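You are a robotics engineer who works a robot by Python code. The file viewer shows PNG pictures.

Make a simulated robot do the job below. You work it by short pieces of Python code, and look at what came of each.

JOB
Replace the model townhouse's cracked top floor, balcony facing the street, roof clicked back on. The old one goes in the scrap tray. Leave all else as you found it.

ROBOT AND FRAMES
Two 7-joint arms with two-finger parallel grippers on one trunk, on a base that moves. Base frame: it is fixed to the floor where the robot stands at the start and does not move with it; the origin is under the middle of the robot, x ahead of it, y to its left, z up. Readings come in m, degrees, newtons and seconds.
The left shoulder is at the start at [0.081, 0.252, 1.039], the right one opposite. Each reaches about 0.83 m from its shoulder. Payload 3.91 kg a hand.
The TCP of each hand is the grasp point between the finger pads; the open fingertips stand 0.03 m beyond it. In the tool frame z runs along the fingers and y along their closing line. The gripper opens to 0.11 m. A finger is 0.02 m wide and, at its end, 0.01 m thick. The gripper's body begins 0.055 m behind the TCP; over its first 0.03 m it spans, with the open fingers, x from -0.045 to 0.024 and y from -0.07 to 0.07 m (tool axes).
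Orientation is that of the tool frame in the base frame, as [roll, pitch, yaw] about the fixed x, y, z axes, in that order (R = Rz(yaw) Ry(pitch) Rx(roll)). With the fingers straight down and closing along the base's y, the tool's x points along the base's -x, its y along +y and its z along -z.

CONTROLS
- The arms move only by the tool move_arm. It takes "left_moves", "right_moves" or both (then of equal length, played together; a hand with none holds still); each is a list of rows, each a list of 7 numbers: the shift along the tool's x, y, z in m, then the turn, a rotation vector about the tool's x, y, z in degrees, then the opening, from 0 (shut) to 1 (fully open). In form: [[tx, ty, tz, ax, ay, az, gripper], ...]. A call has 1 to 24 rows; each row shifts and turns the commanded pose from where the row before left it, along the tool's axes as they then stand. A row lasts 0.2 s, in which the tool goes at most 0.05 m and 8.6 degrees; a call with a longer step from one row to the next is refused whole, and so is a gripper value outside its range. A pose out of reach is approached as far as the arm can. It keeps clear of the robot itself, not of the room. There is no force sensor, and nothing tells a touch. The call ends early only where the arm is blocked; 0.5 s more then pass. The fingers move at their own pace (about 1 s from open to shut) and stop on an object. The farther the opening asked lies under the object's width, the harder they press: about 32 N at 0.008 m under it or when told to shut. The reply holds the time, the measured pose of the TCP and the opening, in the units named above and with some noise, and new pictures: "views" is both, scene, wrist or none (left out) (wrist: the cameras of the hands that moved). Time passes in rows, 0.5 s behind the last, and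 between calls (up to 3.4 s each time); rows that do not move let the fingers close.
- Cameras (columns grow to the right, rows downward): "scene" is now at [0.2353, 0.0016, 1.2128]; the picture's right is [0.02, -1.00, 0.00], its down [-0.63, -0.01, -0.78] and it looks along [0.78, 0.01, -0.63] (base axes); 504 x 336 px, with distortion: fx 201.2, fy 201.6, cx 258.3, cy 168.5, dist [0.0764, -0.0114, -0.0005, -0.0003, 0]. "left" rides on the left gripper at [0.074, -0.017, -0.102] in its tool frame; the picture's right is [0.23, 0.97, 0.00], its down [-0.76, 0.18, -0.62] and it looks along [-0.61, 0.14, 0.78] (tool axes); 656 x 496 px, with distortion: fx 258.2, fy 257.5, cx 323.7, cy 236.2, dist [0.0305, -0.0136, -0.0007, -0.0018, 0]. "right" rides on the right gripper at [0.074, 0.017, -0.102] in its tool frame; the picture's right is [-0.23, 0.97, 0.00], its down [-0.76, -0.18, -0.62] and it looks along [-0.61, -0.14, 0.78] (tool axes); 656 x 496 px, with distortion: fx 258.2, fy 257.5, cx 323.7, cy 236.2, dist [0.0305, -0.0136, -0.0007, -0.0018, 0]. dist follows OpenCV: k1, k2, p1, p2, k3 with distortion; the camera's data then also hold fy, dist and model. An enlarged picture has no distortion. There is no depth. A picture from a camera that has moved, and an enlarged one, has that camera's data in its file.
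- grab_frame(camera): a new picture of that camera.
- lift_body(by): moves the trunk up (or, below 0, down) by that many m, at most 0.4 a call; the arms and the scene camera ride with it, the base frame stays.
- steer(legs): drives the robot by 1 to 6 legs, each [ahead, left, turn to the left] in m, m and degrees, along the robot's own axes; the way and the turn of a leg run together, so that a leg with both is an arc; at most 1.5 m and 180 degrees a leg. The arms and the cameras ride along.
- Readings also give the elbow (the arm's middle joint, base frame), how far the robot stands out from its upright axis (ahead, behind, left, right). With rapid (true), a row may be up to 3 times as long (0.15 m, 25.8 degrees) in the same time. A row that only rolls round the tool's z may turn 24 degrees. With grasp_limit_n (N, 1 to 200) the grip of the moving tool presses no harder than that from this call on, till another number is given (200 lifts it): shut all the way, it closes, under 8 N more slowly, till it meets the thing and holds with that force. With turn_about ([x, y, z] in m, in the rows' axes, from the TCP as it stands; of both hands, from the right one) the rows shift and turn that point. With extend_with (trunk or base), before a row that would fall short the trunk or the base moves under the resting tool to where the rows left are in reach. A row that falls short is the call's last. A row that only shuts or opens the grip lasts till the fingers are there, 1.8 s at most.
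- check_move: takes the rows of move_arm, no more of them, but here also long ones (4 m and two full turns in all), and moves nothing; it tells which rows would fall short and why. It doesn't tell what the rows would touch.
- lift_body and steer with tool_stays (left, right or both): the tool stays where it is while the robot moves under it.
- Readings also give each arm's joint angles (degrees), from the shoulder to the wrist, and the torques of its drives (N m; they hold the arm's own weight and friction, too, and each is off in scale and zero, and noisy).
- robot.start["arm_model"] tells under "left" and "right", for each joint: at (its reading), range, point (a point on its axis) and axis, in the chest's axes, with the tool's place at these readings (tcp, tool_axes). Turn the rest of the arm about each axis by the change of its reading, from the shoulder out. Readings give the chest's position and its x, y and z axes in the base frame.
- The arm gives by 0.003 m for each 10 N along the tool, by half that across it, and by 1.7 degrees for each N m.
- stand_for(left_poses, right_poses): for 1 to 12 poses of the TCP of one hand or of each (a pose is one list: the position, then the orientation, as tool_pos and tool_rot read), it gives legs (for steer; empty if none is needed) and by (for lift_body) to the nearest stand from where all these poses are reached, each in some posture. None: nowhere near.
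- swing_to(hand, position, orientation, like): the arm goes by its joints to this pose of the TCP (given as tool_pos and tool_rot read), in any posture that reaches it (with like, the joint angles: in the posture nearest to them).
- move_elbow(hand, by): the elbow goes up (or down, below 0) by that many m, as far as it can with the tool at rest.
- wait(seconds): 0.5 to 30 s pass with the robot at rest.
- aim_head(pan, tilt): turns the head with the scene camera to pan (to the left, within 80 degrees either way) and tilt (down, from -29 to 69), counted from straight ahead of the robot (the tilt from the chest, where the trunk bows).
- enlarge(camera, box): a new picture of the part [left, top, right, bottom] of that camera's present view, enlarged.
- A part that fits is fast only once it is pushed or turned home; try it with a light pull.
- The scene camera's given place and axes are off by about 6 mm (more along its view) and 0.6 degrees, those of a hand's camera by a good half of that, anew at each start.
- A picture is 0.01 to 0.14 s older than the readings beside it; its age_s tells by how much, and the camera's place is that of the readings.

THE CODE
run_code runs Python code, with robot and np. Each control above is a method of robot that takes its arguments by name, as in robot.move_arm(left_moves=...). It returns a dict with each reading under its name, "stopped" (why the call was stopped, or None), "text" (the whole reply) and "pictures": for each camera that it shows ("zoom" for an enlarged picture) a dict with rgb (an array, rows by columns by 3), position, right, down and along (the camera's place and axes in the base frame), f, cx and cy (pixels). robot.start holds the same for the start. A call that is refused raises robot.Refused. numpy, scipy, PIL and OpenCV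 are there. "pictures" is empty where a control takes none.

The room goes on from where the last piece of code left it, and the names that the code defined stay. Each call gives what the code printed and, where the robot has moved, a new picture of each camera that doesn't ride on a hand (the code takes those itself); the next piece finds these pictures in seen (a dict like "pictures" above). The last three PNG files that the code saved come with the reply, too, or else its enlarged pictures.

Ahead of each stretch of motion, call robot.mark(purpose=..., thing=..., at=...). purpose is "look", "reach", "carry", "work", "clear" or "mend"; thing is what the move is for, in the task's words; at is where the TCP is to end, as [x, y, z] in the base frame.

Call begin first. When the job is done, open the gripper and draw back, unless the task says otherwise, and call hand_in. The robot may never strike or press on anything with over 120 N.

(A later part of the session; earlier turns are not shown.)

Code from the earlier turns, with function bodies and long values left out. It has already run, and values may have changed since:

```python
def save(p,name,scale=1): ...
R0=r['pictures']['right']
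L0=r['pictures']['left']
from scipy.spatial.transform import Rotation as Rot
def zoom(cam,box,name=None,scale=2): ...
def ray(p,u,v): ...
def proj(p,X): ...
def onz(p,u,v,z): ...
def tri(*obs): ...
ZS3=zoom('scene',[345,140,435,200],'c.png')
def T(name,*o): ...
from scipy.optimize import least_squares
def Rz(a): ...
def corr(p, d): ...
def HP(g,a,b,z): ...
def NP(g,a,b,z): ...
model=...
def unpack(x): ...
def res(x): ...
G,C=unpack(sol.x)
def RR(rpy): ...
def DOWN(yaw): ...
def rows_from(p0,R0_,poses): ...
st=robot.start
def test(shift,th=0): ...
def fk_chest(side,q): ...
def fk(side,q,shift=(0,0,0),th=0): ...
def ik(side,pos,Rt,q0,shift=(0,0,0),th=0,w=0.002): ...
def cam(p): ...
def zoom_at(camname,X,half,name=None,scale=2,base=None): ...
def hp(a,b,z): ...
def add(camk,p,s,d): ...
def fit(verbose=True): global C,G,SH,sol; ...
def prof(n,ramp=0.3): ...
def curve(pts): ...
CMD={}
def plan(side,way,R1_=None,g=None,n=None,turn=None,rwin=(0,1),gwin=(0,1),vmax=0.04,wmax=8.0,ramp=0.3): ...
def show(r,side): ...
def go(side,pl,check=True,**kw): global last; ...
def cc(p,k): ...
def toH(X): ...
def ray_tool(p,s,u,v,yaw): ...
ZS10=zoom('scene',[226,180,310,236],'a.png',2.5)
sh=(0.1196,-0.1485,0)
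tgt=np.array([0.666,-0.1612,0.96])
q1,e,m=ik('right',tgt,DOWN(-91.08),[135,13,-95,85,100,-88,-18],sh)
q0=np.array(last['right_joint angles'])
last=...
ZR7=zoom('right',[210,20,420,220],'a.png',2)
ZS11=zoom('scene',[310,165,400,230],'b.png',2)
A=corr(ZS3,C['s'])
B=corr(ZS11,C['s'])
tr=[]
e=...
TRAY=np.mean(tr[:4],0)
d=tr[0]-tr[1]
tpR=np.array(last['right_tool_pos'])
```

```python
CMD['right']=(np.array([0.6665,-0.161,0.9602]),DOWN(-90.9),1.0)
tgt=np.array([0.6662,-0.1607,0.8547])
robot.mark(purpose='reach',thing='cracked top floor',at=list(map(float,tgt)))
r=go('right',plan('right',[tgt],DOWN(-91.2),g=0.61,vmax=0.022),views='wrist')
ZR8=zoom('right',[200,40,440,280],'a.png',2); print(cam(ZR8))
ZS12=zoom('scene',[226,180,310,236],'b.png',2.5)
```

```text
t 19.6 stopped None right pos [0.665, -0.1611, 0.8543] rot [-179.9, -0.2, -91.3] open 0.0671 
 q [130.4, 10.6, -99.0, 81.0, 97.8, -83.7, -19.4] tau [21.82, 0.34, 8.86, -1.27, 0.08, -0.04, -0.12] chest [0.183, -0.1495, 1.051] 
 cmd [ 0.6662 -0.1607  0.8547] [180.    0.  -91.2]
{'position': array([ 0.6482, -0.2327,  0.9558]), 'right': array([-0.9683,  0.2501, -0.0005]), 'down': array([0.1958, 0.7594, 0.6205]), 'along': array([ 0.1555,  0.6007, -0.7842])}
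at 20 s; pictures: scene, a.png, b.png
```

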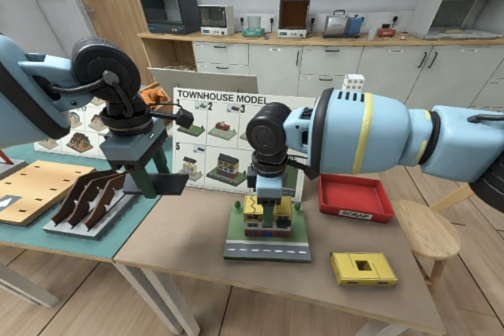

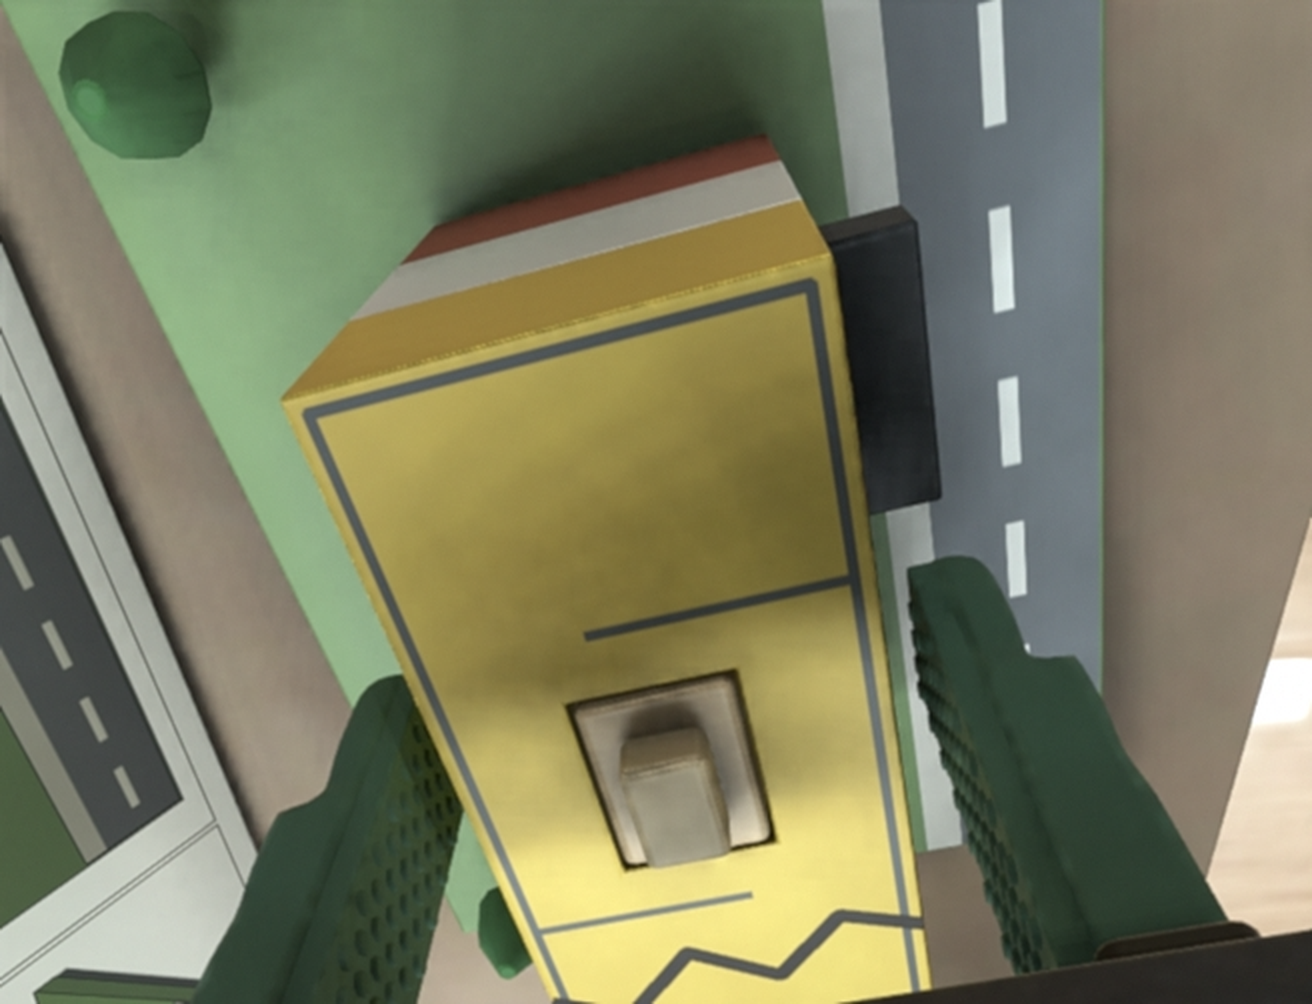

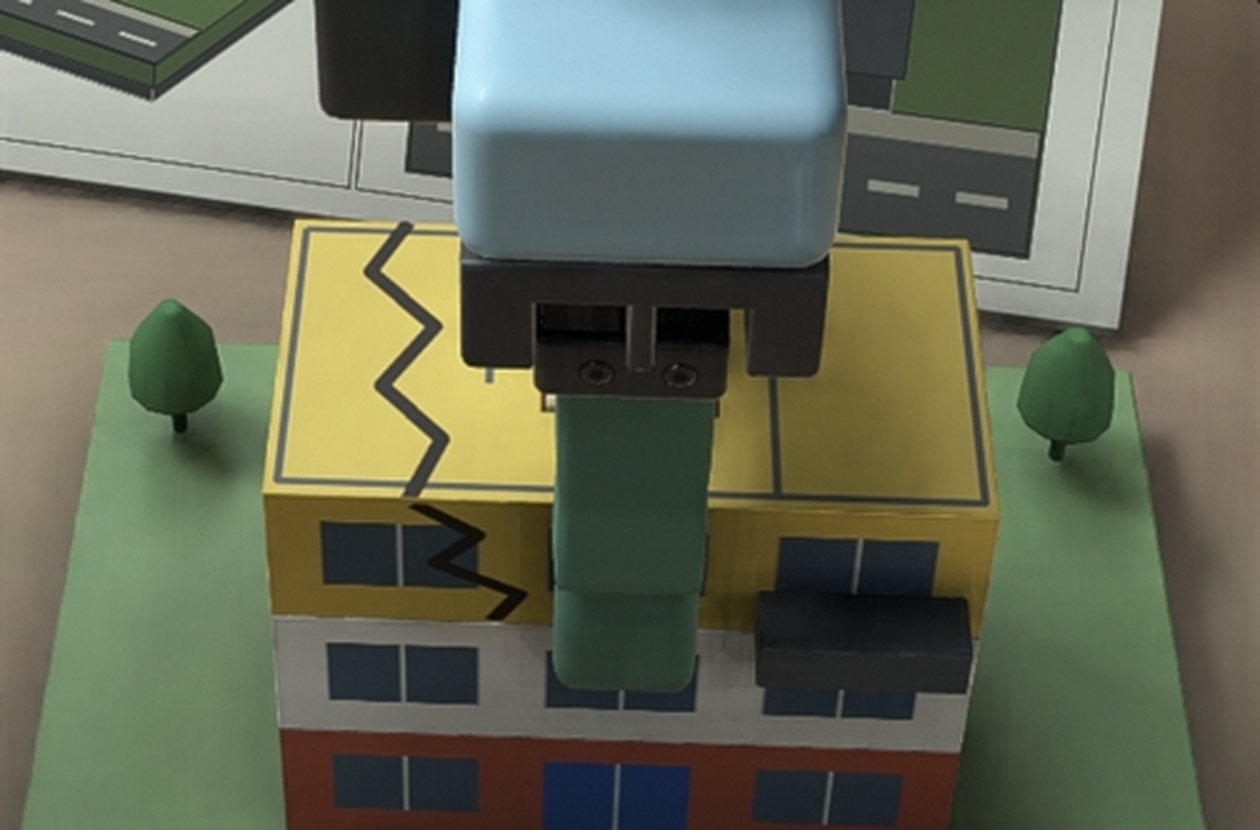

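```python
model['oFR']=lambda g:HP(g,-g['hw']/2,-g['hl']/2,3*g['H']); model['oRR']=lambda g:HP(g,g['hw']/2,-g['hl']/2,3*g['H']); model['oFL']=lambda g:HP(g,-g['hw']/2,g['hl']/2,3*g['H']); model['oRL']=lambda g:HP(g,g['hw']/2,g['hl']/2,3*g['H'])
add('r',ZR8,2,{'yrRR':(282,400),'yrFR':(832,257),'wyRR':(349,321),'wyFR':(802,200),'rwRR':(399,265),'rwFR':(781,161),'baseRR':(436,225),'baseFR':(767,135),'oRR':(566,705),'oFR':(737,668),'oFL':(777,842),'oRL':(625,870)})
fit()
zz=G['zt']+G['tp']+3*G['H']
q=cc(ZR8,'r'); print('cam in house',toH(q['position']))
for z in (-0.024,-0.022,-0.020):
    print(z,'front inner near',(toH(onz(q,909/2,569/2,zz+z))*1000).round(1))
for z in (-0.008,-0.004,0.0):
    print(z,'steps',(toH(onz(q,1075/2,657/2,zz+z))*1000).round(1),(toH(onz(q,277/2,815/2,zz+z))*1000).round(1))
```

```text
hx 0.6659±0.0003; hy -0.1605±0.0003; hyaw -1.2502±0.0749; zt 0.7399±0.0023; tp 0.0171±0.0002; L 0.1093±0.0002; W 0.0554±0.0001; H 0.0300±0.0001; he 0.0105±0.0001; hr 0.0303±0.0001; nx 0.5702±0.0004; ny -0.3629±0.0004; nyaw 2.4012±0.0871; pl 0.0994±0.0002; pf 0.0795±0.0002; pb 0.0791±0.0002; hl 0.0273±0.0001; hw 0.0212±0.0001
{'s': array([-0.0048,  0.0051,  0.004 , -0.001 , -0.0028, -0.0039]), 'r': array([ 0.0004, -0.0033, -0.0065,  0.0015, -0.0059,  0.004 ]), 'l': array([-0.0019,  0.0014, -0.0045, -0.0029, -0.0019,  0.0062])} rms 0.7722483700782456 max 3.1770144818150214
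cam in house [-0.0185 -0.0791  0.1115]
-0.024 front inner near [-34.3  -9.1 -24. ]
-0.022 front inner near [-34.1 -10.1 -22. ]
-0.02 front inner near [-33.8 -11.2 -20. ]
-0.008 steps [-51.4  -0.6  -8. ] [57.1 -0.8 -8. ]
-0.004 steps [-50.3  -3.2  -4. ] [54.6 -3.4 -4. ]
0.0 steps [-49.2  -5.8   0. ] [52. -6.  0.]
at 20 s; pictures: none, as the robot has not moved
```

```python
p,Rr,_=CMD['right']
robot.mark(purpose='reach',thing='cracked top floor',at=list(map(float,p)))
poses=[(p,Rr,0.40),(p,Rr,0.40)]
r=go('right',(rows_from(p,Rr,poses),poses),views='wrist')
OLD_GRASP=(p.copy(),Rr); OLD_READ=r
ZR9=zoom('right',[200,40,440,280],'a.png',2); print(cam(ZR9))
ZR9b=zoom('right',[265,165,375,248],'b.png',1.5)
```

```text
t 20.4 stopped None right pos [0.6652, -0.161, 0.8545] rot [-179.9, -0.2, -91.3] open 0.055 
 q [130.4, 10.6, -99.0, 81.0, 97.8, -83.7, -19.4] tau [21.46, 0.98, 8.96, -0.76, 0.14, -0.04, -0.11] chest [0.1831, -0.1495, 1.051] 
 cmd [ 0.6662 -0.1607  0.8547] [180.    0.  -91.2]
{'position': array([ 0.6482, -0.2326,  0.956 ]), 'right': array([-0.9682,  0.2502, -0.0012]), 'down': array([0.1953, 0.7594, 0.6207]), 'along': array([ 0.1562,  0.6007, -0.784 ])}
at 20 s; pictures: scene, a.png, b.png
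```

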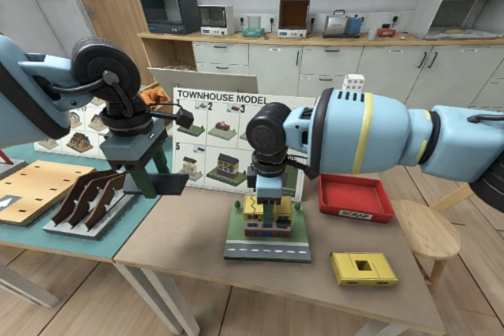

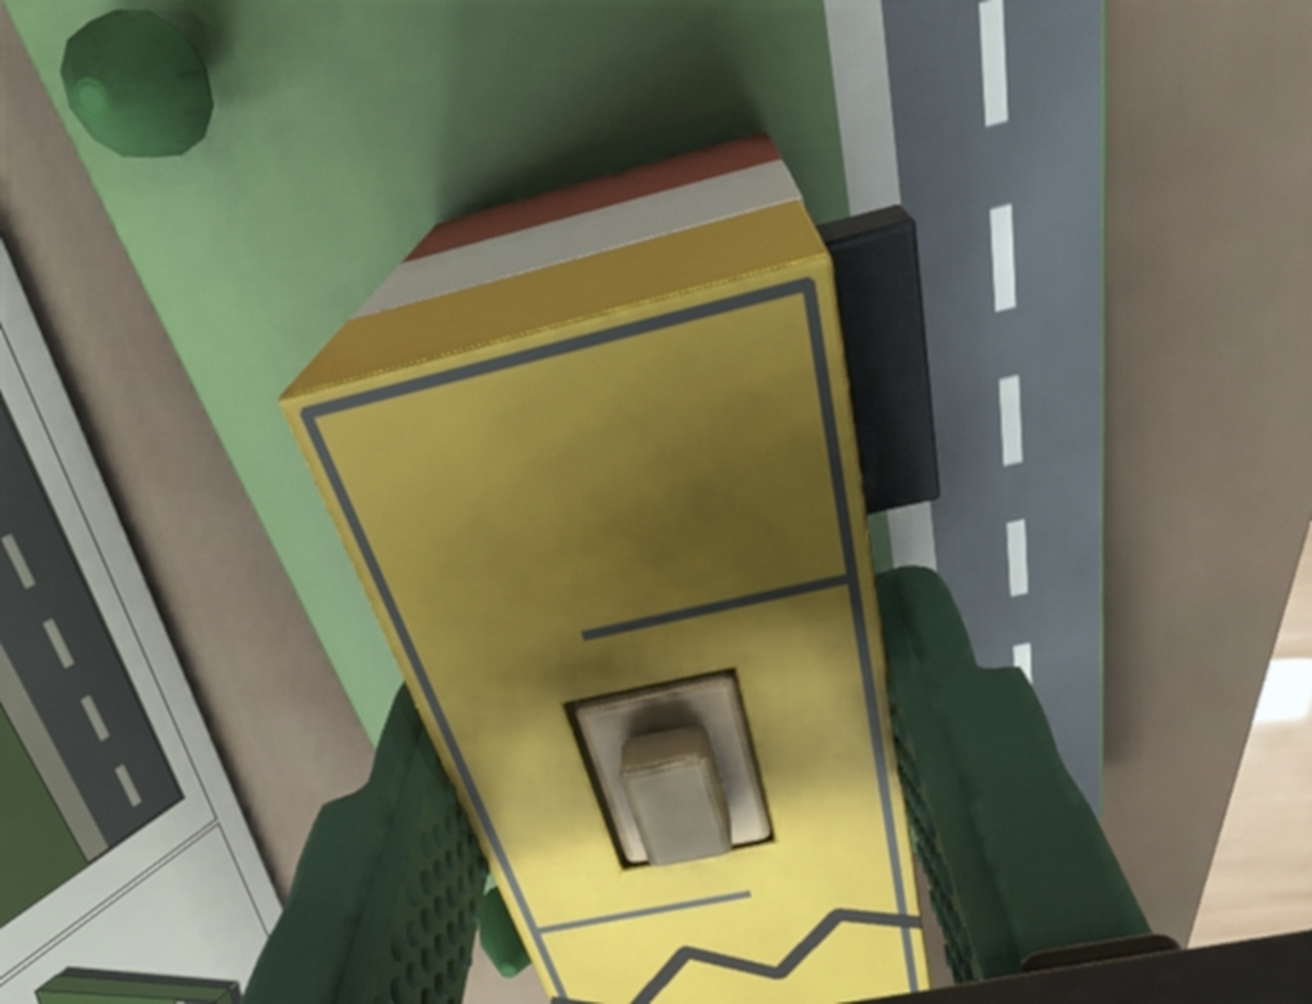

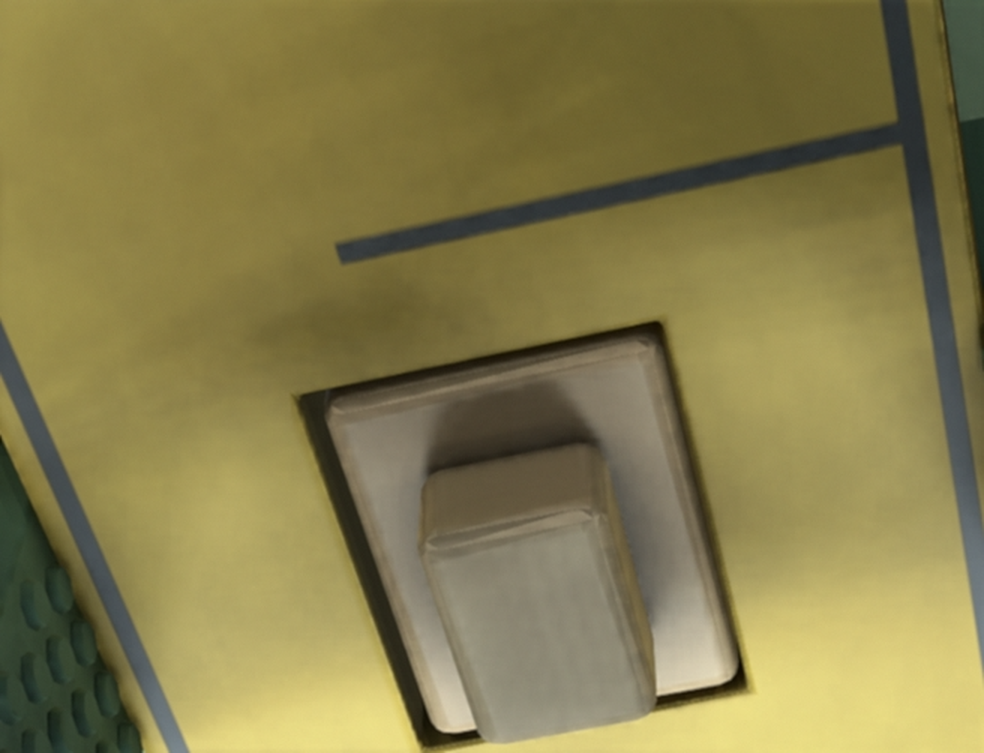

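```python
p=CMD['right'][0]; TR=np.array([0.780,-0.412,0.835])
way=[p+[0,0,0.04],p+[0,0,0.056],p+[0,0,0.075],[0.765,-0.39,0.925],TR+[0,0,0.03],TR]
# slow, straight part along the post, then on without a stop
ups=[(p+[0,0,d],CMD['right'][1],0.40) for d in (0.003,0.010,0.020,0.033,0.048)]
save_cmd=CMD['right']; CMD['right']=ups[-1]
f,Lc=curve([ups[-1][0],p+[0,0,0.075],[0.72,-0.28,0.925],TR+[0,0,0.06],TR])
w=np.array([.6,.8,1,1.1,1.1,1.1,1.1,1.1,1,.8,.55,.25]); ss=np.cumsum(w)/w.sum()
poses=ups+[(f(s),DOWN(-91.2-8.3*np.clip((s-.1)/.8,0,1)),0.40) for s in ss]
CMD['right']=save_cmd
rows=rows_from(*CMD['right'][:2],poses); print(np.linalg.norm(np.array(rows)[:,:3],axis=1).round(3)); print(np.array([x[0] for x in poses]).round(3))
robot.mark(purpose='carry',thing='cracked top floor',at=[0.780,-0.412,0.781])
r=go('right',(rows,poses),views='wrist')
R3=r['pictures']['right']; save(R3,'a.png',1.5)
ZS13=zoom('scene',[226,180,310,236],'b.png',2.5)
ZS14=zoom('scene',[305,160,410,230],'c.png',2)
```

```text
[0.003 0.007 0.01  0.013 0.015 0.018 0.025 0.031 0.035 0.035 0.035 0.035 0.035 0.031 0.025 0.017 0.008]
[[ 0.666 -0.161  0.858]
 [ 0.666 -0.161  0.865]
 [ 0.666 -0.161  0.875]
 [ 0.666 -0.161  0.888]
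 [ 0.666 -0.161  0.903]
 [ 0.67  -0.169  0.919]
 [ 0.68  -0.19   0.926]
 [ 0.693 -0.219  0.927]
 [ 0.707 -0.251  0.925]
 [ 0.721 -0.282  0.922]
 [ 0.735 -0.313  0.917]
 [ 0.749 -0.344  0.91 ]
 [ 0.763 -0.374  0.9  ]
 [ 0.773 -0.397  0.882]
 [ 0.778 -0.409  0.86 ]
 [ 0.78  -0.412  0.843]
 [ 0.78  -0.412  0.835]]
t 24.3 stopped None right pos [0.7782, -0.4135, 0.836] rot [179.8, 0.0, -99.9] open 0.055 
 q [126.6, 30.3, -98.8, 61.8, 95.9, -85.0, -49.3] tau [24.11, 0.29, 8.31, -0.85, 0.16, -0.09, -0.11] chest [0.1831, -0.1495, 1.0512] 
 cmd [ 0.78  -0.412  0.835] [180.    0.  -99.5]
at 24 s; pictures: scene, a.png, b.png, c.png
```

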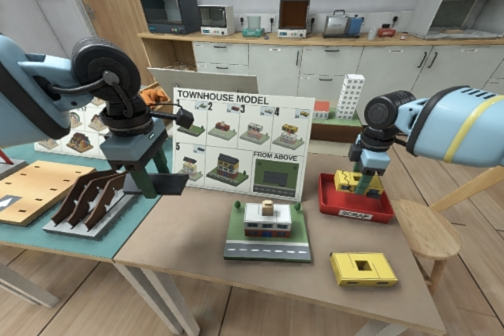

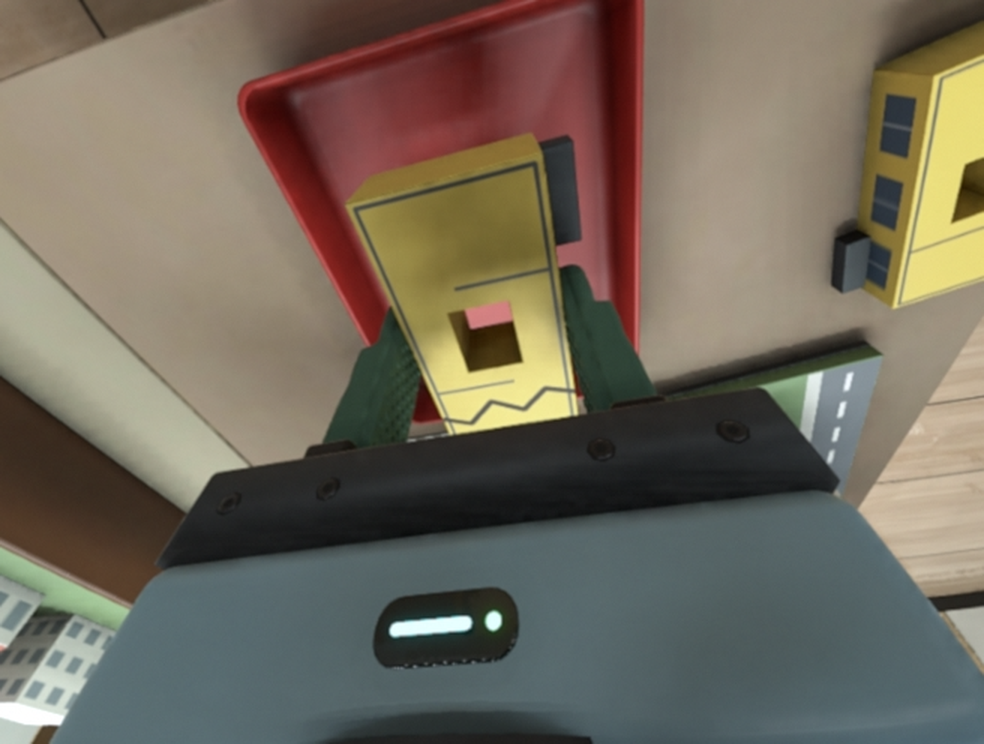

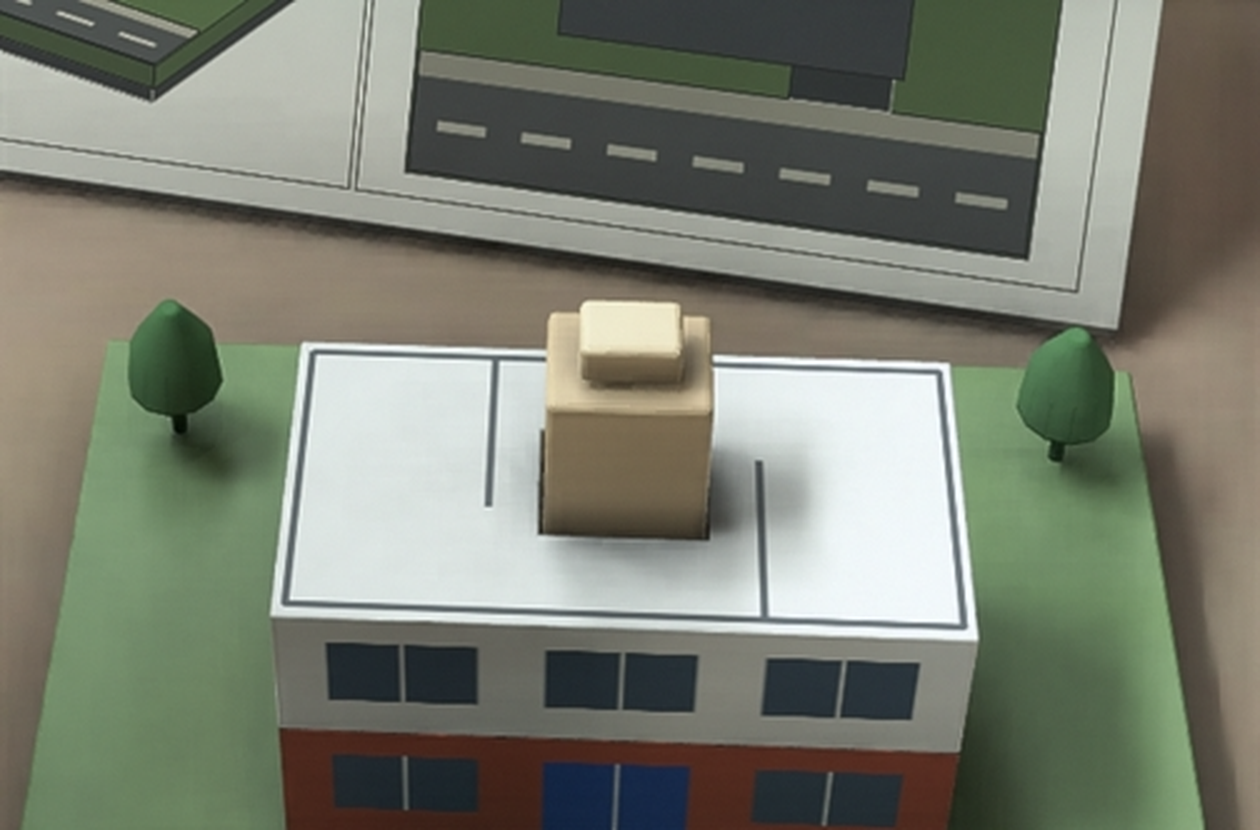

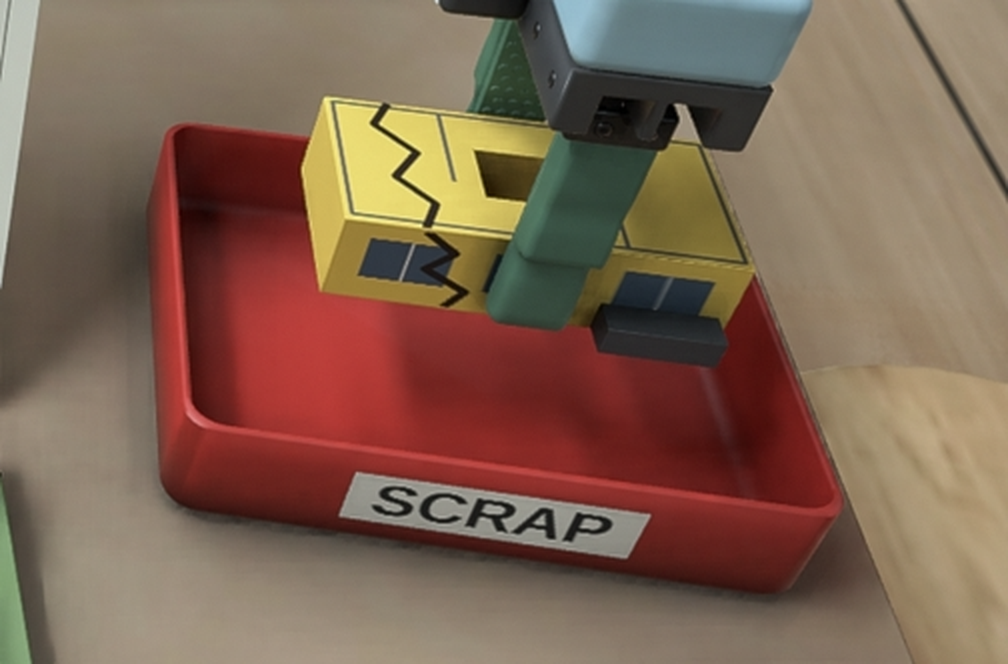

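```python
q=corr(R3,C['r']); tp=np.array(last['right_tool_pos']); Rt=RR(last['right_tool_rot'])
for n,uv in {'rear rim':(300,222),'rear rim2':(365,335),'front rim':(638,100),'front rim2':(636,300),'right rim':(400,36)}.items():
    print(n,Rt.inv().apply(onz(q,uv[0]/1.5,uv[1]/1.5,0.779)-tp))
B=corr(ZS14,C['s'])
print('inner corner',tri((q,293/1.5,100/1.5),(corr(ZS11,C['s']),703/2,243/2)))
ZR10=zoom('right',[520,0,656,215],'a.png',1.5)
ZR11=zoom('right',[200,40,440,280],'b.png',2)
```

```text
rear rim [ 0.04   -0.0706  0.0568]
rear rim2 [-0.02   -0.0689  0.0568]
front rim [0.0513 0.0667 0.0572]
front rim2 [-0.0312  0.0664  0.0572]
right rim [ 0.0867 -0.0079  0.057 ]
inner corner (array([ 0.8268, -0.5031,  0.7461]), [1.2, 1.2])
at 24 s; pictures: a.png, b.png
```

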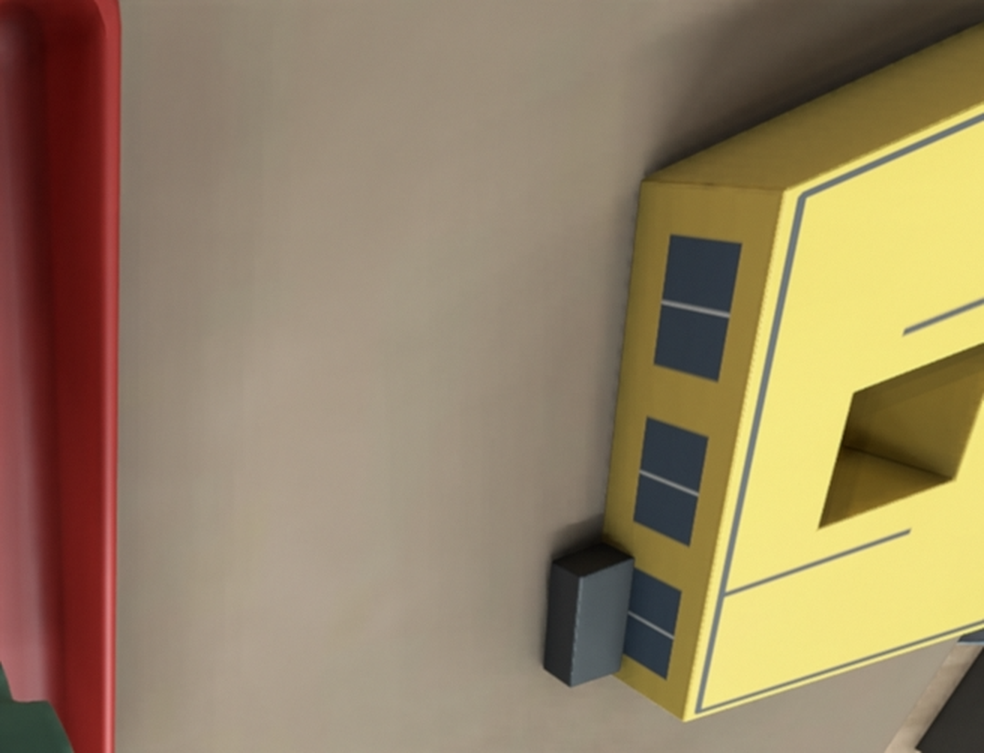

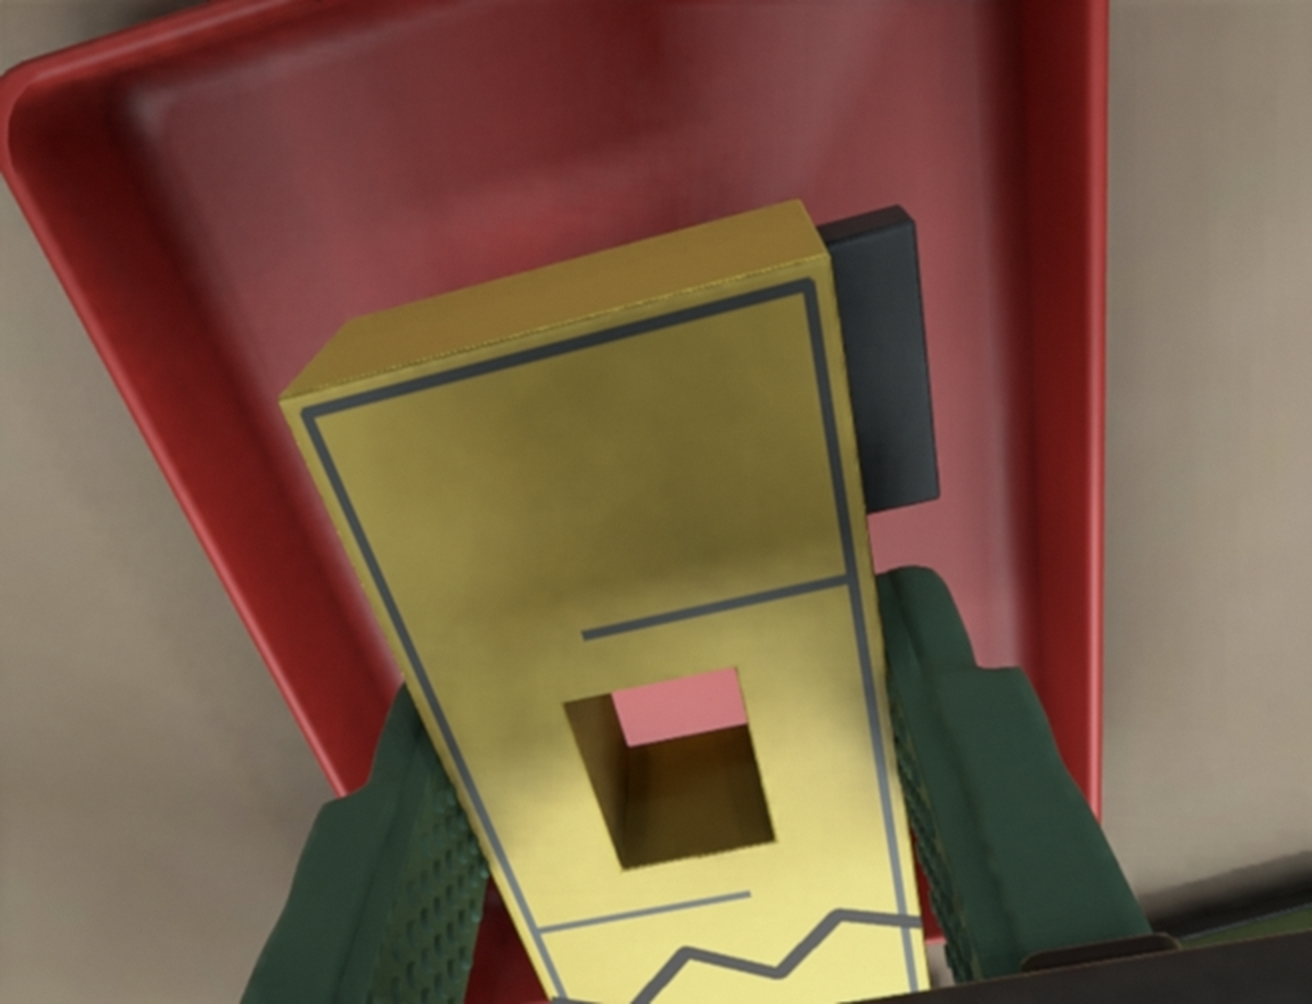

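```python
tgt=np.array([0.7812,-0.412,0.7802])
robot.mark(purpose='carry',thing='cracked top floor',at=list(map(float,tgt)))
r=go('right',plan('right',[tgt],vmax=0.016),views='none')
Zt=zoom('right',[200,40,440,280],'a.png',1.2)
robot.mark(purpose='clear',thing='cracked top floor',at=[0.7812,-0.412,0.84])
p,Rr,_=CMD['right']; poses=[(p,Rr,0.61)]
r=go('right',(rows_from(p,Rr,poses),poses),views='none')
Zt2=zoom('right',[200,40,440,280],'b.png',1.2)
NEW=np.array([G['nx'],G['ny'],0.845]); yawN=90+G['nyaw']
pl=plan('right',[p+[0,0,0.075],p+[-0.02,0.005,0.09],NEW+[0.03,-0.01,0.025],NEW],DOWN(yawN),g=0.75,turn=yawN-360+99.5,rwin=(0.15,1.0),gwin=(0.25,0.8),wmax=8.5,ramp=0.15)
print(len(pl[0])); print(np.array([np.r_[x[0],x[1].as_euler('xyz',degrees=True)[2]] for x in pl[1]]).round(3))
```

```text
t 25.6 stopped None right pos [0.7795, -0.4113, 0.7809] rot [179.8, 0.0, -99.9] open 0.055 
 q [122.0, 28.8, -100.9, 59.4, 95.0, -79.4, -50.1] tau [24.05, 0.16, 8.19, -0.3, 0.01, -0.01, -0.07] chest [0.1832, -0.1495, 1.0508] 
 cmd [ 0.7812 -0.412   0.7802] [180.    0.  -99.5]
t 26.2 stopped None right pos [0.7801, -0.4114, 0.7812] rot [179.8, 0.0, -99.9] open 0.0672 
 q [122.0, 28.8, -100.9, 59.4, 94.9, -79.5, -50.1] tau [23.55, 0.08, 7.87, -0.8, 0.1, -0.1, -0.1] chest [0.1831, -0.1495, 1.0508] 
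 cmd [ 0.7812 -0.412   0.7802] [180.    0.  -99.5]
27
[[   0.781   -0.412    0.783  -99.5  ]
 [   0.781   -0.412    0.789  -99.5  ]
 [   0.781   -0.412    0.799  -99.5  ]
 [   0.781   -0.412    0.811  -99.5  ]
 [   0.78    -0.412    0.824  -99.5  ]
 [   0.779   -0.411    0.836 -107.117]
 [   0.777   -0.411    0.848 -115.338]
 [   0.774   -0.41     0.86  -123.559]
 [   0.763   -0.408    0.866 -131.779]
 [   0.752   -0.405    0.868 -140.   ]
 [   0.74    -0.403    0.869 -148.221]
 [   0.728   -0.4      0.869 -156.442]
 [   0.716   -0.397    0.87  -164.662]
 [   0.704   -0.395    0.87  -172.883]
 [   0.692   -0.392    0.87   178.896]
 [   0.679   -0.39     0.87   170.675]
 [   0.667   -0.387    0.87   162.455]
 [   0.655   -0.385    0.869  154.234]
 [   0.643   -0.382    0.868  146.013]
 [   0.632   -0.379    0.867  137.792]
 [   0.62    -0.376    0.865  129.572]
 [   0.608   -0.373    0.863  121.351]
 [   0.597   -0.371    0.859  113.13 ]
 [   0.586   -0.368    0.855  105.151]
 [   0.577   -0.365    0.85    98.426]
 [   0.572   -0.364    0.846   93.955]
 [   0.57    -0.363    0.845   92.401]]
at 26 s; pictures: scene, a.png, b.png
```

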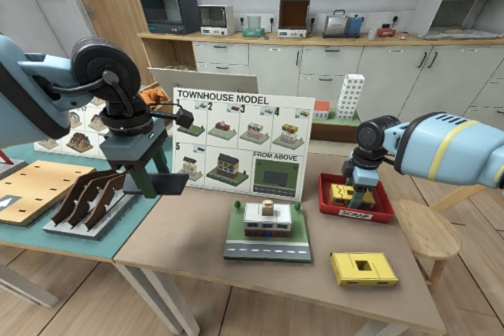

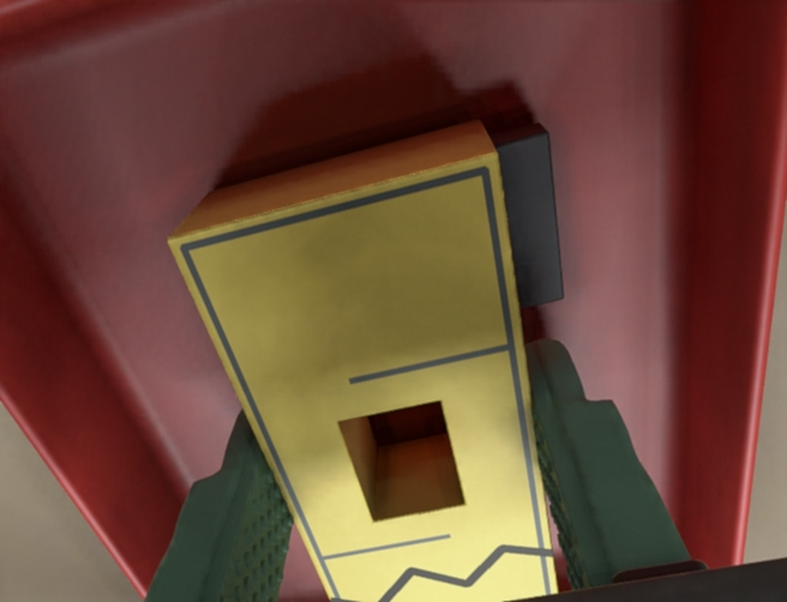

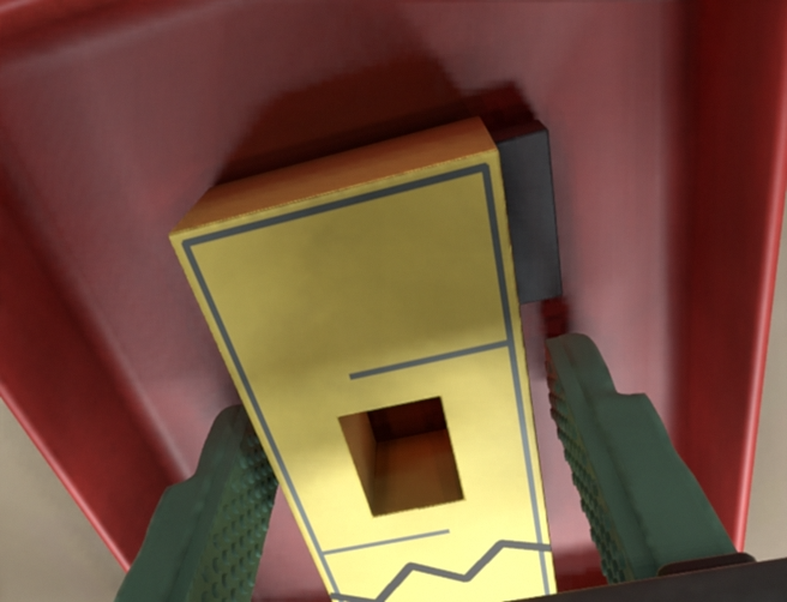

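```python
p=CMD['right'][0]; NEW=np.array([G['nx']+0.0015,G['ny'],0.835]); 
total=(yawN+0.3)-360+99.5
dth=np.r_[0,0,3,[8.4]*19,4,1.5]; th=np.cumsum(dth)/dth.sum()*total
f,Lc=curve([p+[0,0,0.056],p+[-0.005,0.001,0.08],NEW+[0.03,-0.008,0.025],NEW])
w=np.r_[[1.1]*17,1,.8,.5,.2]; ss=np.cumsum(w)/w.sum()
P=[p+[0,0,d] for d in (0.012,0.036,0.056)]+[f(s) for s in ss]
gs=np.interp(np.arange(24),[4,16],[0.61,0.75])
poses=[(P[i],DOWN(-99.5+th[i]),gs[i]) for i in range(24)]
rows=rows_from(*CMD['right'][:2],poses); print(np.linalg.norm(np.array(rows)[:,3:6],axis=1).max())
robot.mark(purpose='reach',thing='new top floor',at=list(map(float,NEW)))
r=go('right',(rows,poses),views='wrist')
if r:
    R4=r['pictures']['right']; save(R4,'a.png',1.2)
    ZR12=zoom('right',[200,30,440,250],'b.png',2); print(cam(ZR12))
```

```text
8.384949603936848
t 31.3 stopped None right pos [0.5718, -0.364, 0.8349] rot [179.7, 0.2, 92.7] open 0.0827 
 q [135.0, 49.0, -106.7, 119.7, 92.4, -79.5, 156.5] tau [16.19, -0.34, 8.76, -0.25, 0.06, 0.06, -0.13] chest [0.1825, -0.15, 1.0525] 
 cmd [ 0.5717 -0.3629  0.835 ] [180.    0.   92.7]
{'position': array([ 0.5848, -0.2875,  0.9361]), 'right': array([ 0.9832, -0.1823,  0.0041]), 'down': array([-0.1449, -0.7671,  0.625 ]), 'along': array([-0.1108, -0.6151, -0.7806])}
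at 31 s; pictures: scene, a.png, b.png
```

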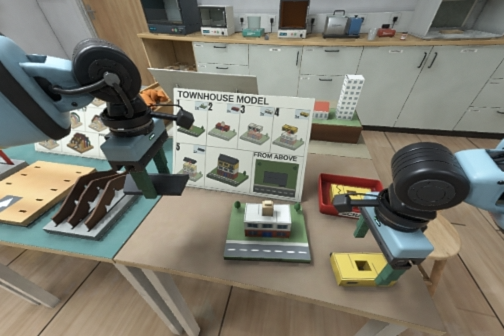

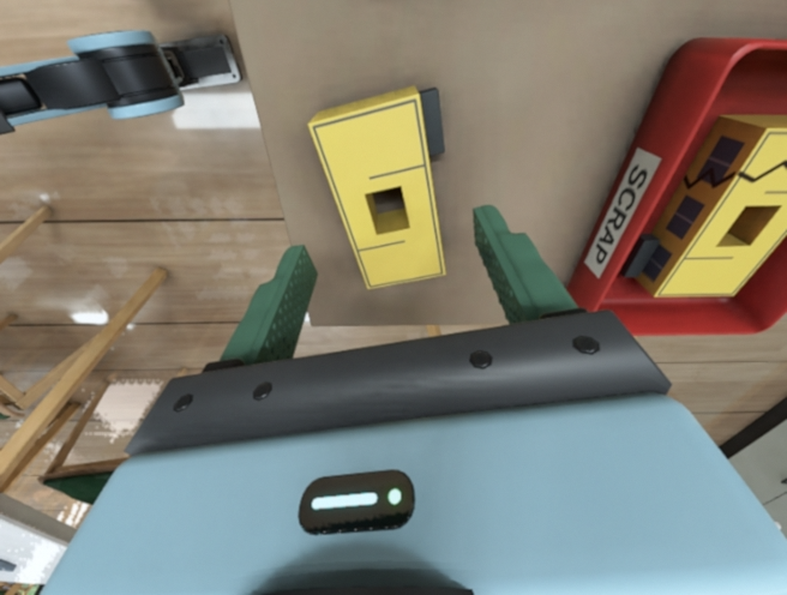

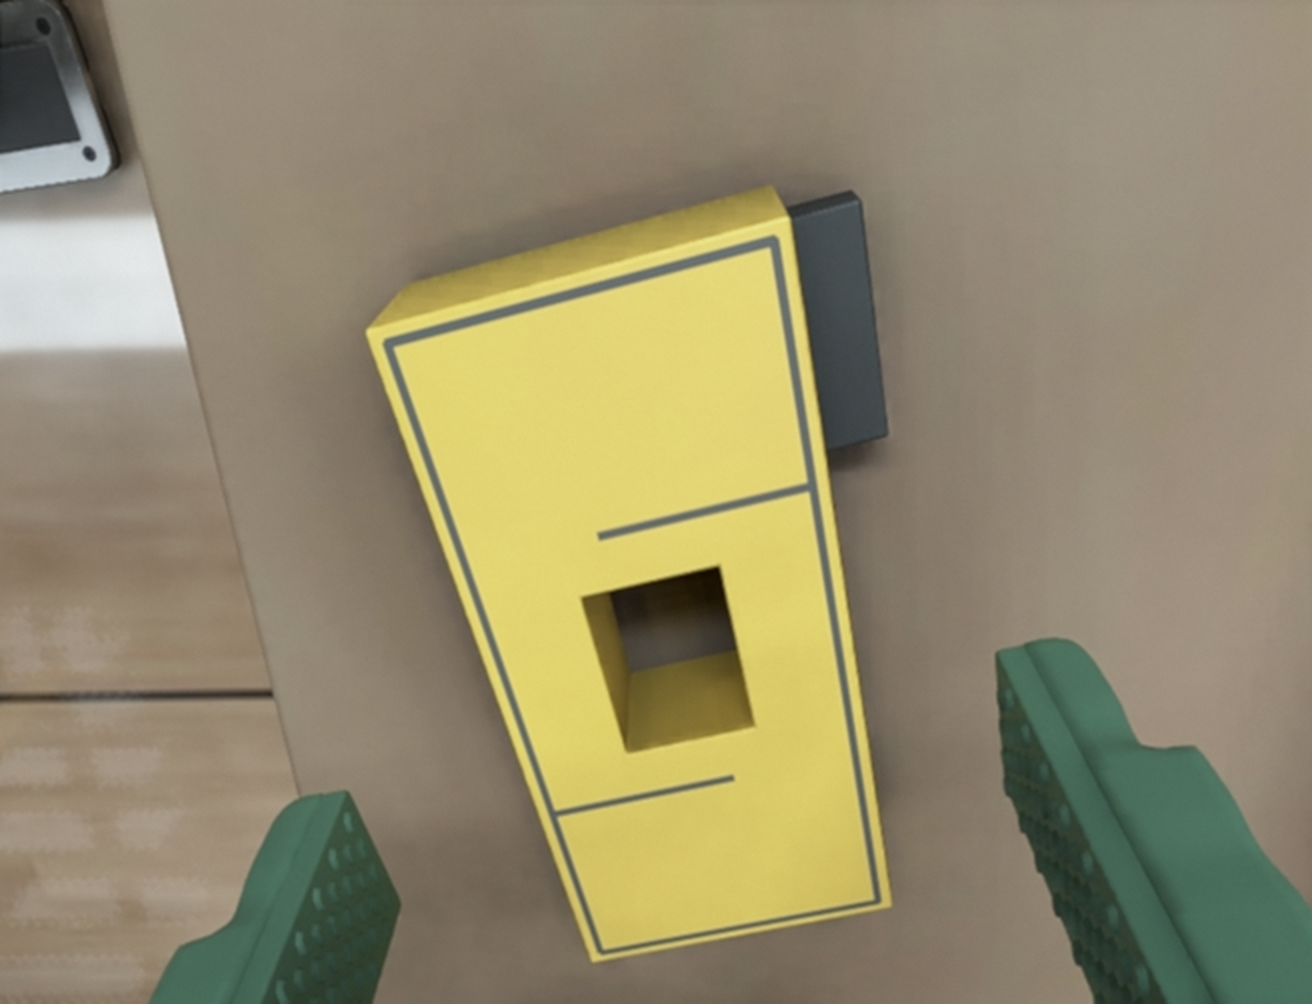

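```python
from scipy.ndimage import map_coordinates, gaussian_filter
def toolcam(p,side):
    # the picture with its camera expressed in the tool frame (mounting error corrected)
    s0={'right':R0,'left':L0}[side]; Rt=RR(st[side+'_tool_rot']).inv()
    q=dict(p); q['position']=np.array([0.074,0.017 if side=='right' else -0.017,-0.102])
    for k in ('right','down','along'): q[k]=Rt.apply(s0[k])
    return corr(q,C[side[0]])
Wd,Ld,Hd,hw,hl=G['W'],G['L'],G['H'],G['hw'],G['hl']
def FP(n):
    a={'F':-1,'R':1}[n[-2]]; b={'L':1,'R':-1}[n[-1]]
    if n[0]=='h': return np.array([a*hw/2,b*hl/2,0])
    z={'t':0,'b':-Hd,'c':-2*Hd,'d':-3*Hd}[n[0]]
    return np.array([a*Wd/2,b*Ld/2,z])
Rnom=DOWN(-90).inv()   # floor axes in the tool frame when gripped square
def apply_pose(x,X): return (Rot.from_rotvec(x[3:])*Rnom).apply(X)+x[:3]
def pnp(q,s,d,edges=(),fixrot=False,x_init=None,dbg=None):
    def rp(x): return np.concatenate([proj(q,apply_pose(x,FP(k)))[0]-((np.array(uv)+.5)/s-.5) for k,uv in d.items()]) if d else np.zeros(0)
    pr=lambda x: x[3:5]/(0.002 if fixrot else 0.05)
    x=np.array([0,0,0.01,0,0,0.]) if x_init is None else np.array(x_init)
    if d: x=least_squares(lambda x:np.r_[rp(x),pr(x)],x,x_scale=[.001]*3+[.01]*3).x
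    if edges:
        im=gaussian_filter(q['rgb'].astype(float),(1,1,0))
        for rad in (3,2):
            S=[]
            for a,b,t0,t1 in edges:
                A,B=(FP(a),FP(b)) if isinstance(a,str) else (np.array(a),np.array(b))
                uv=proj(q,apply_pose(x,np.array([A,B]))); tt=uv[1]-uv[0]; ln=np.linalg.norm(tt); nn=np.array([-tt[1],tt[0]])/ln
                for t in np.linspace(t0,t1,max(4,int(ln*(t1-t0)/8))):
                    X=A+(B-A)*t; u=proj(q,apply_pose(x,X))[0]
                    if not(6<u[0]<im.shape[1]-6 and 6<u[1]<im.shape[0]-6): continue
                    o=np.arange(-rad-.5,rad+.51,.25); pts_=u[None]+o[:,None]*nn
                    v=np.stack([map_coordinates(im[...,c],[pts_[:,1],pts_[:,0]],order=3,prefilter=False) for c in range(3)],1)
                    gm=np.linalg.norm(v[4:]-v[:-4],axis=1); i=gm.argmax()
                    if gm[i]<4 or i in (0,len(gm)-1): continue
                    dl=0.5*(gm[i-1]-gm[i+1])/(gm[i-1]-2*gm[i]+gm[i+1]-1e-9)
                    S.append((X,u+nn*(o[i+2]+dl*.25),nn))
            Xs=np.array([a for a,_,_ in S]);U=np.array([a for _,a,_ in S]);N=np.array([a for _,_,a in S])
            so=least_squares(lambda x:np.r_[((proj(q,apply_pose(x,Xs))-U)*N).sum(1),pr(x)*2],x,x_scale=[.001]*3+[.01]*3,loss='soft_l1',f_scale=.5); x=so.x
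        print('  edges n',len(S),'rms',np.sqrt(np.mean(so.fun**2)).round(2),end=' ')
    print('pos mm',(x[:3]*1000).round(2),'rot deg',np.degrees(x[3:]).round(2))
    return x
E_top=[('tRR','tFR',.05,.95),('tFR','tFL',.03,.8),('tRR','tRL',.03,.8),('hRR','hFR',.1,.9),('hFR','hFL',.1,.9),('hFL','hRL',.1,.9),('hRL','hRR',.1,.9),('bRR','bFR',.05,.95)]
dOld={'tRR':(280,399),'tFR':(830,256),'bRR':(347,321),'bFR':(800,199),'hRR':(563,703),'hFR':(736,667),'hFL':(776,841),'hRL':(622,870)}
xOld0=pnp(toolcam(ZR11,'right'),2,dOld); xOld=pnp(toolcam(ZR11,'right'),2,dOld,E_top)
dN={'tRR':(366,331),'tFR':(789,217),'tFL':(892,907),'tRL':(591,962),'bRR':(404,284),'bFR':(771,185),'hRR':(581,598),'hFR':(720,565),'hFL':(755,727),'hRL':(626,752)}
xN0=pnp(toolcam(ZR12,'right'),2,dN); xN=pnp(toolcam(ZR12,'right'),2,dN,E_top+[('tFL','tRL',.05,.95)])
```

```text
pos mm [ 0.92 -0.01  6.33] rot deg [ 0.47 -0.03  0.1 ]
  edges n 153 rms 0.54 pos mm [ 0.97 -0.01  6.22] rot deg [1.36 0.3  0.11]
pos mm [ 1.64 -0.74 65.02] rot deg [0.59 0.4  0.42]
  edges n 155 rms 0.25 pos mm [ 1.8  -0.74 64.74] rot deg [0.91 0.14 0.39]
at 31 s; pictures: none, as the robot has not moved
```

```python
p,Rr,_=CMD['right']
d=(xN[:3]+xN0[:3])/2-(xOld[:3]+xOld0[:3])/2; print(d)
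Rm=RR([179.7,0.2,92.7]); dR=Rm.inv()*RR([180.05,-0.1,92.7-0.3])
tgt=p+Rr.apply(d); 
robot.mark(purpose='reach',thing='new top floor',at=list(map(float,tgt)))
r=go('right',plan('right',[tgt],Rr*dR,g=0.61,vmax=0.016),views='wrist')
ZR13=zoom('right',[200,40,440,280],'a.png',2)
xN1=pnp(toolcam(ZR13,'right'),2,{},E_top,x_init=xOld)
```

```text
[ 0.0008 -0.0007  0.0586]
t 33.0 stopped None right pos [0.5683, -0.3621, 0.777] rot [-179.8, -0.1, 92.2] open 0.0671 
 q [130.1, 47.8, -111.0, 118.5, 86.3, -73.6, 158.0] tau [16.12, 0.15, 8.59, 0.19, 0.07, 0.04, -0.14] chest [0.1834, -0.1496, 1.0497] 
 cmd [ 0.5709 -0.3622  0.7764] [-179.65   -0.3    92.4 ]
  edges n 89 rms 0.35 pos mm [ 0.31 -0.2   7.08] rot deg [ 0.04  0.52 -0.11]
at 33 s; pictures: scene, a.png
```

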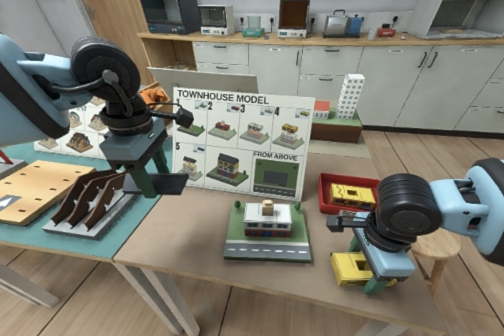

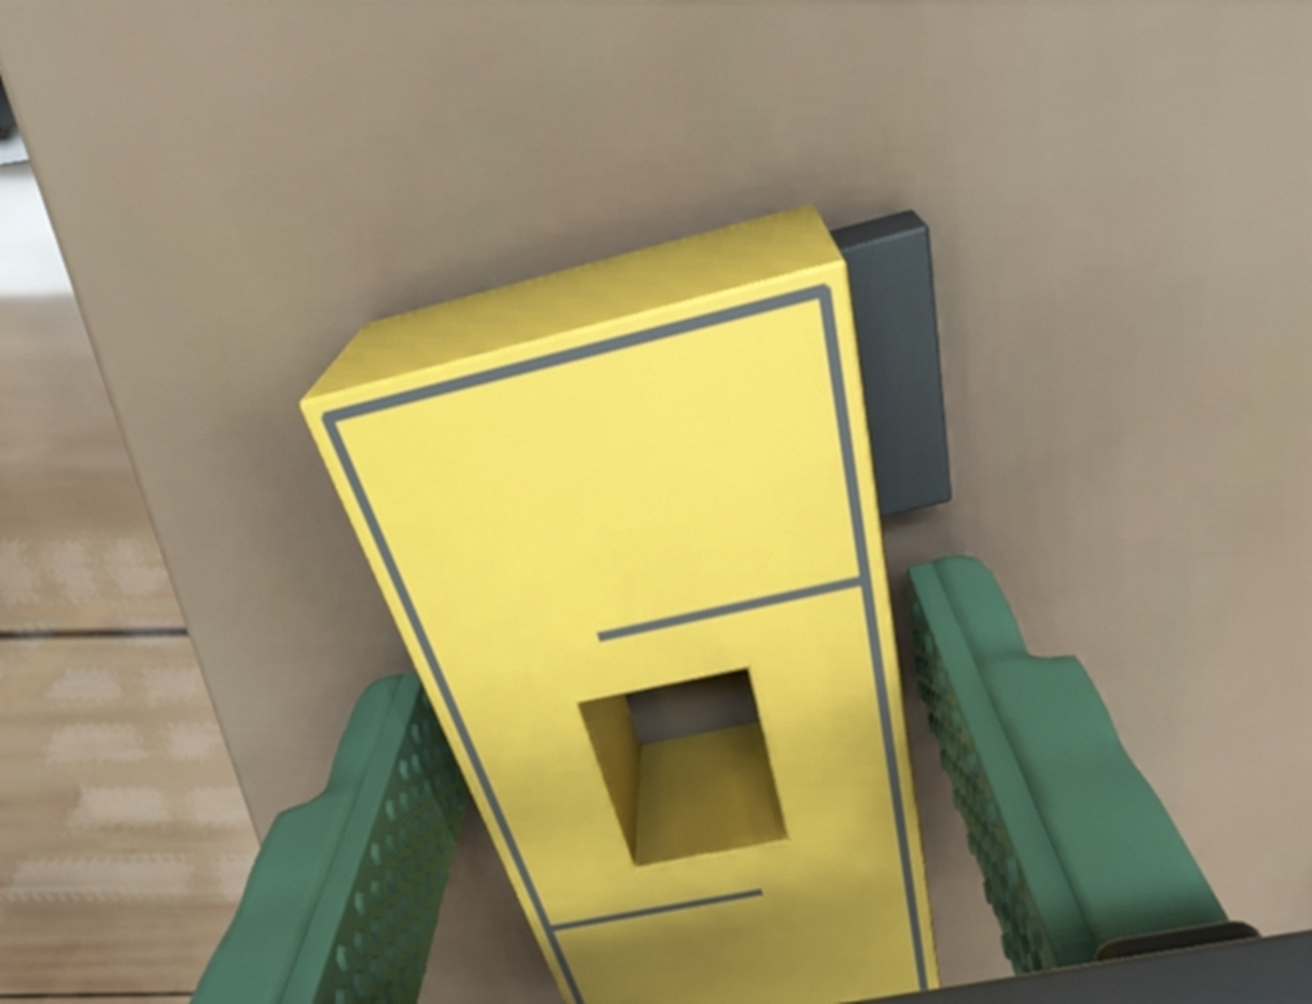

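```python
p,Rr,_=CMD['right']; p2=p+[0.001,0,0]
robot.mark(purpose='reach',thing='new top floor',at=list(map(float,p2)))
poses=[(p2,Rr,0.55),(p2,Rr,0.40),(p2,Rr,0.40)]
r=go('right',(rows_from(p,Rr,poses),poses),views='wrist')
ZR14=zoom('right',[200,40,440,280],'a.png',2)
```

```text
t 34.2 stopped None right pos [0.5695, -0.363, 0.7765] rot [-179.8, -0.1, 92.2] open 0.0553 
 q [130.0, 47.7, -111.0, 118.2, 86.4, -73.7, 157.8] tau [16.66, -0.27, 8.36, 0.46, 0.1, -0.04, -0.09] chest [0.1834, -0.1496, 1.0497] 
 cmd [ 0.5719 -0.3622  0.7764] [-179.65   -0.3    92.4 ]
at 34 s; pictures: scene, a.png
```

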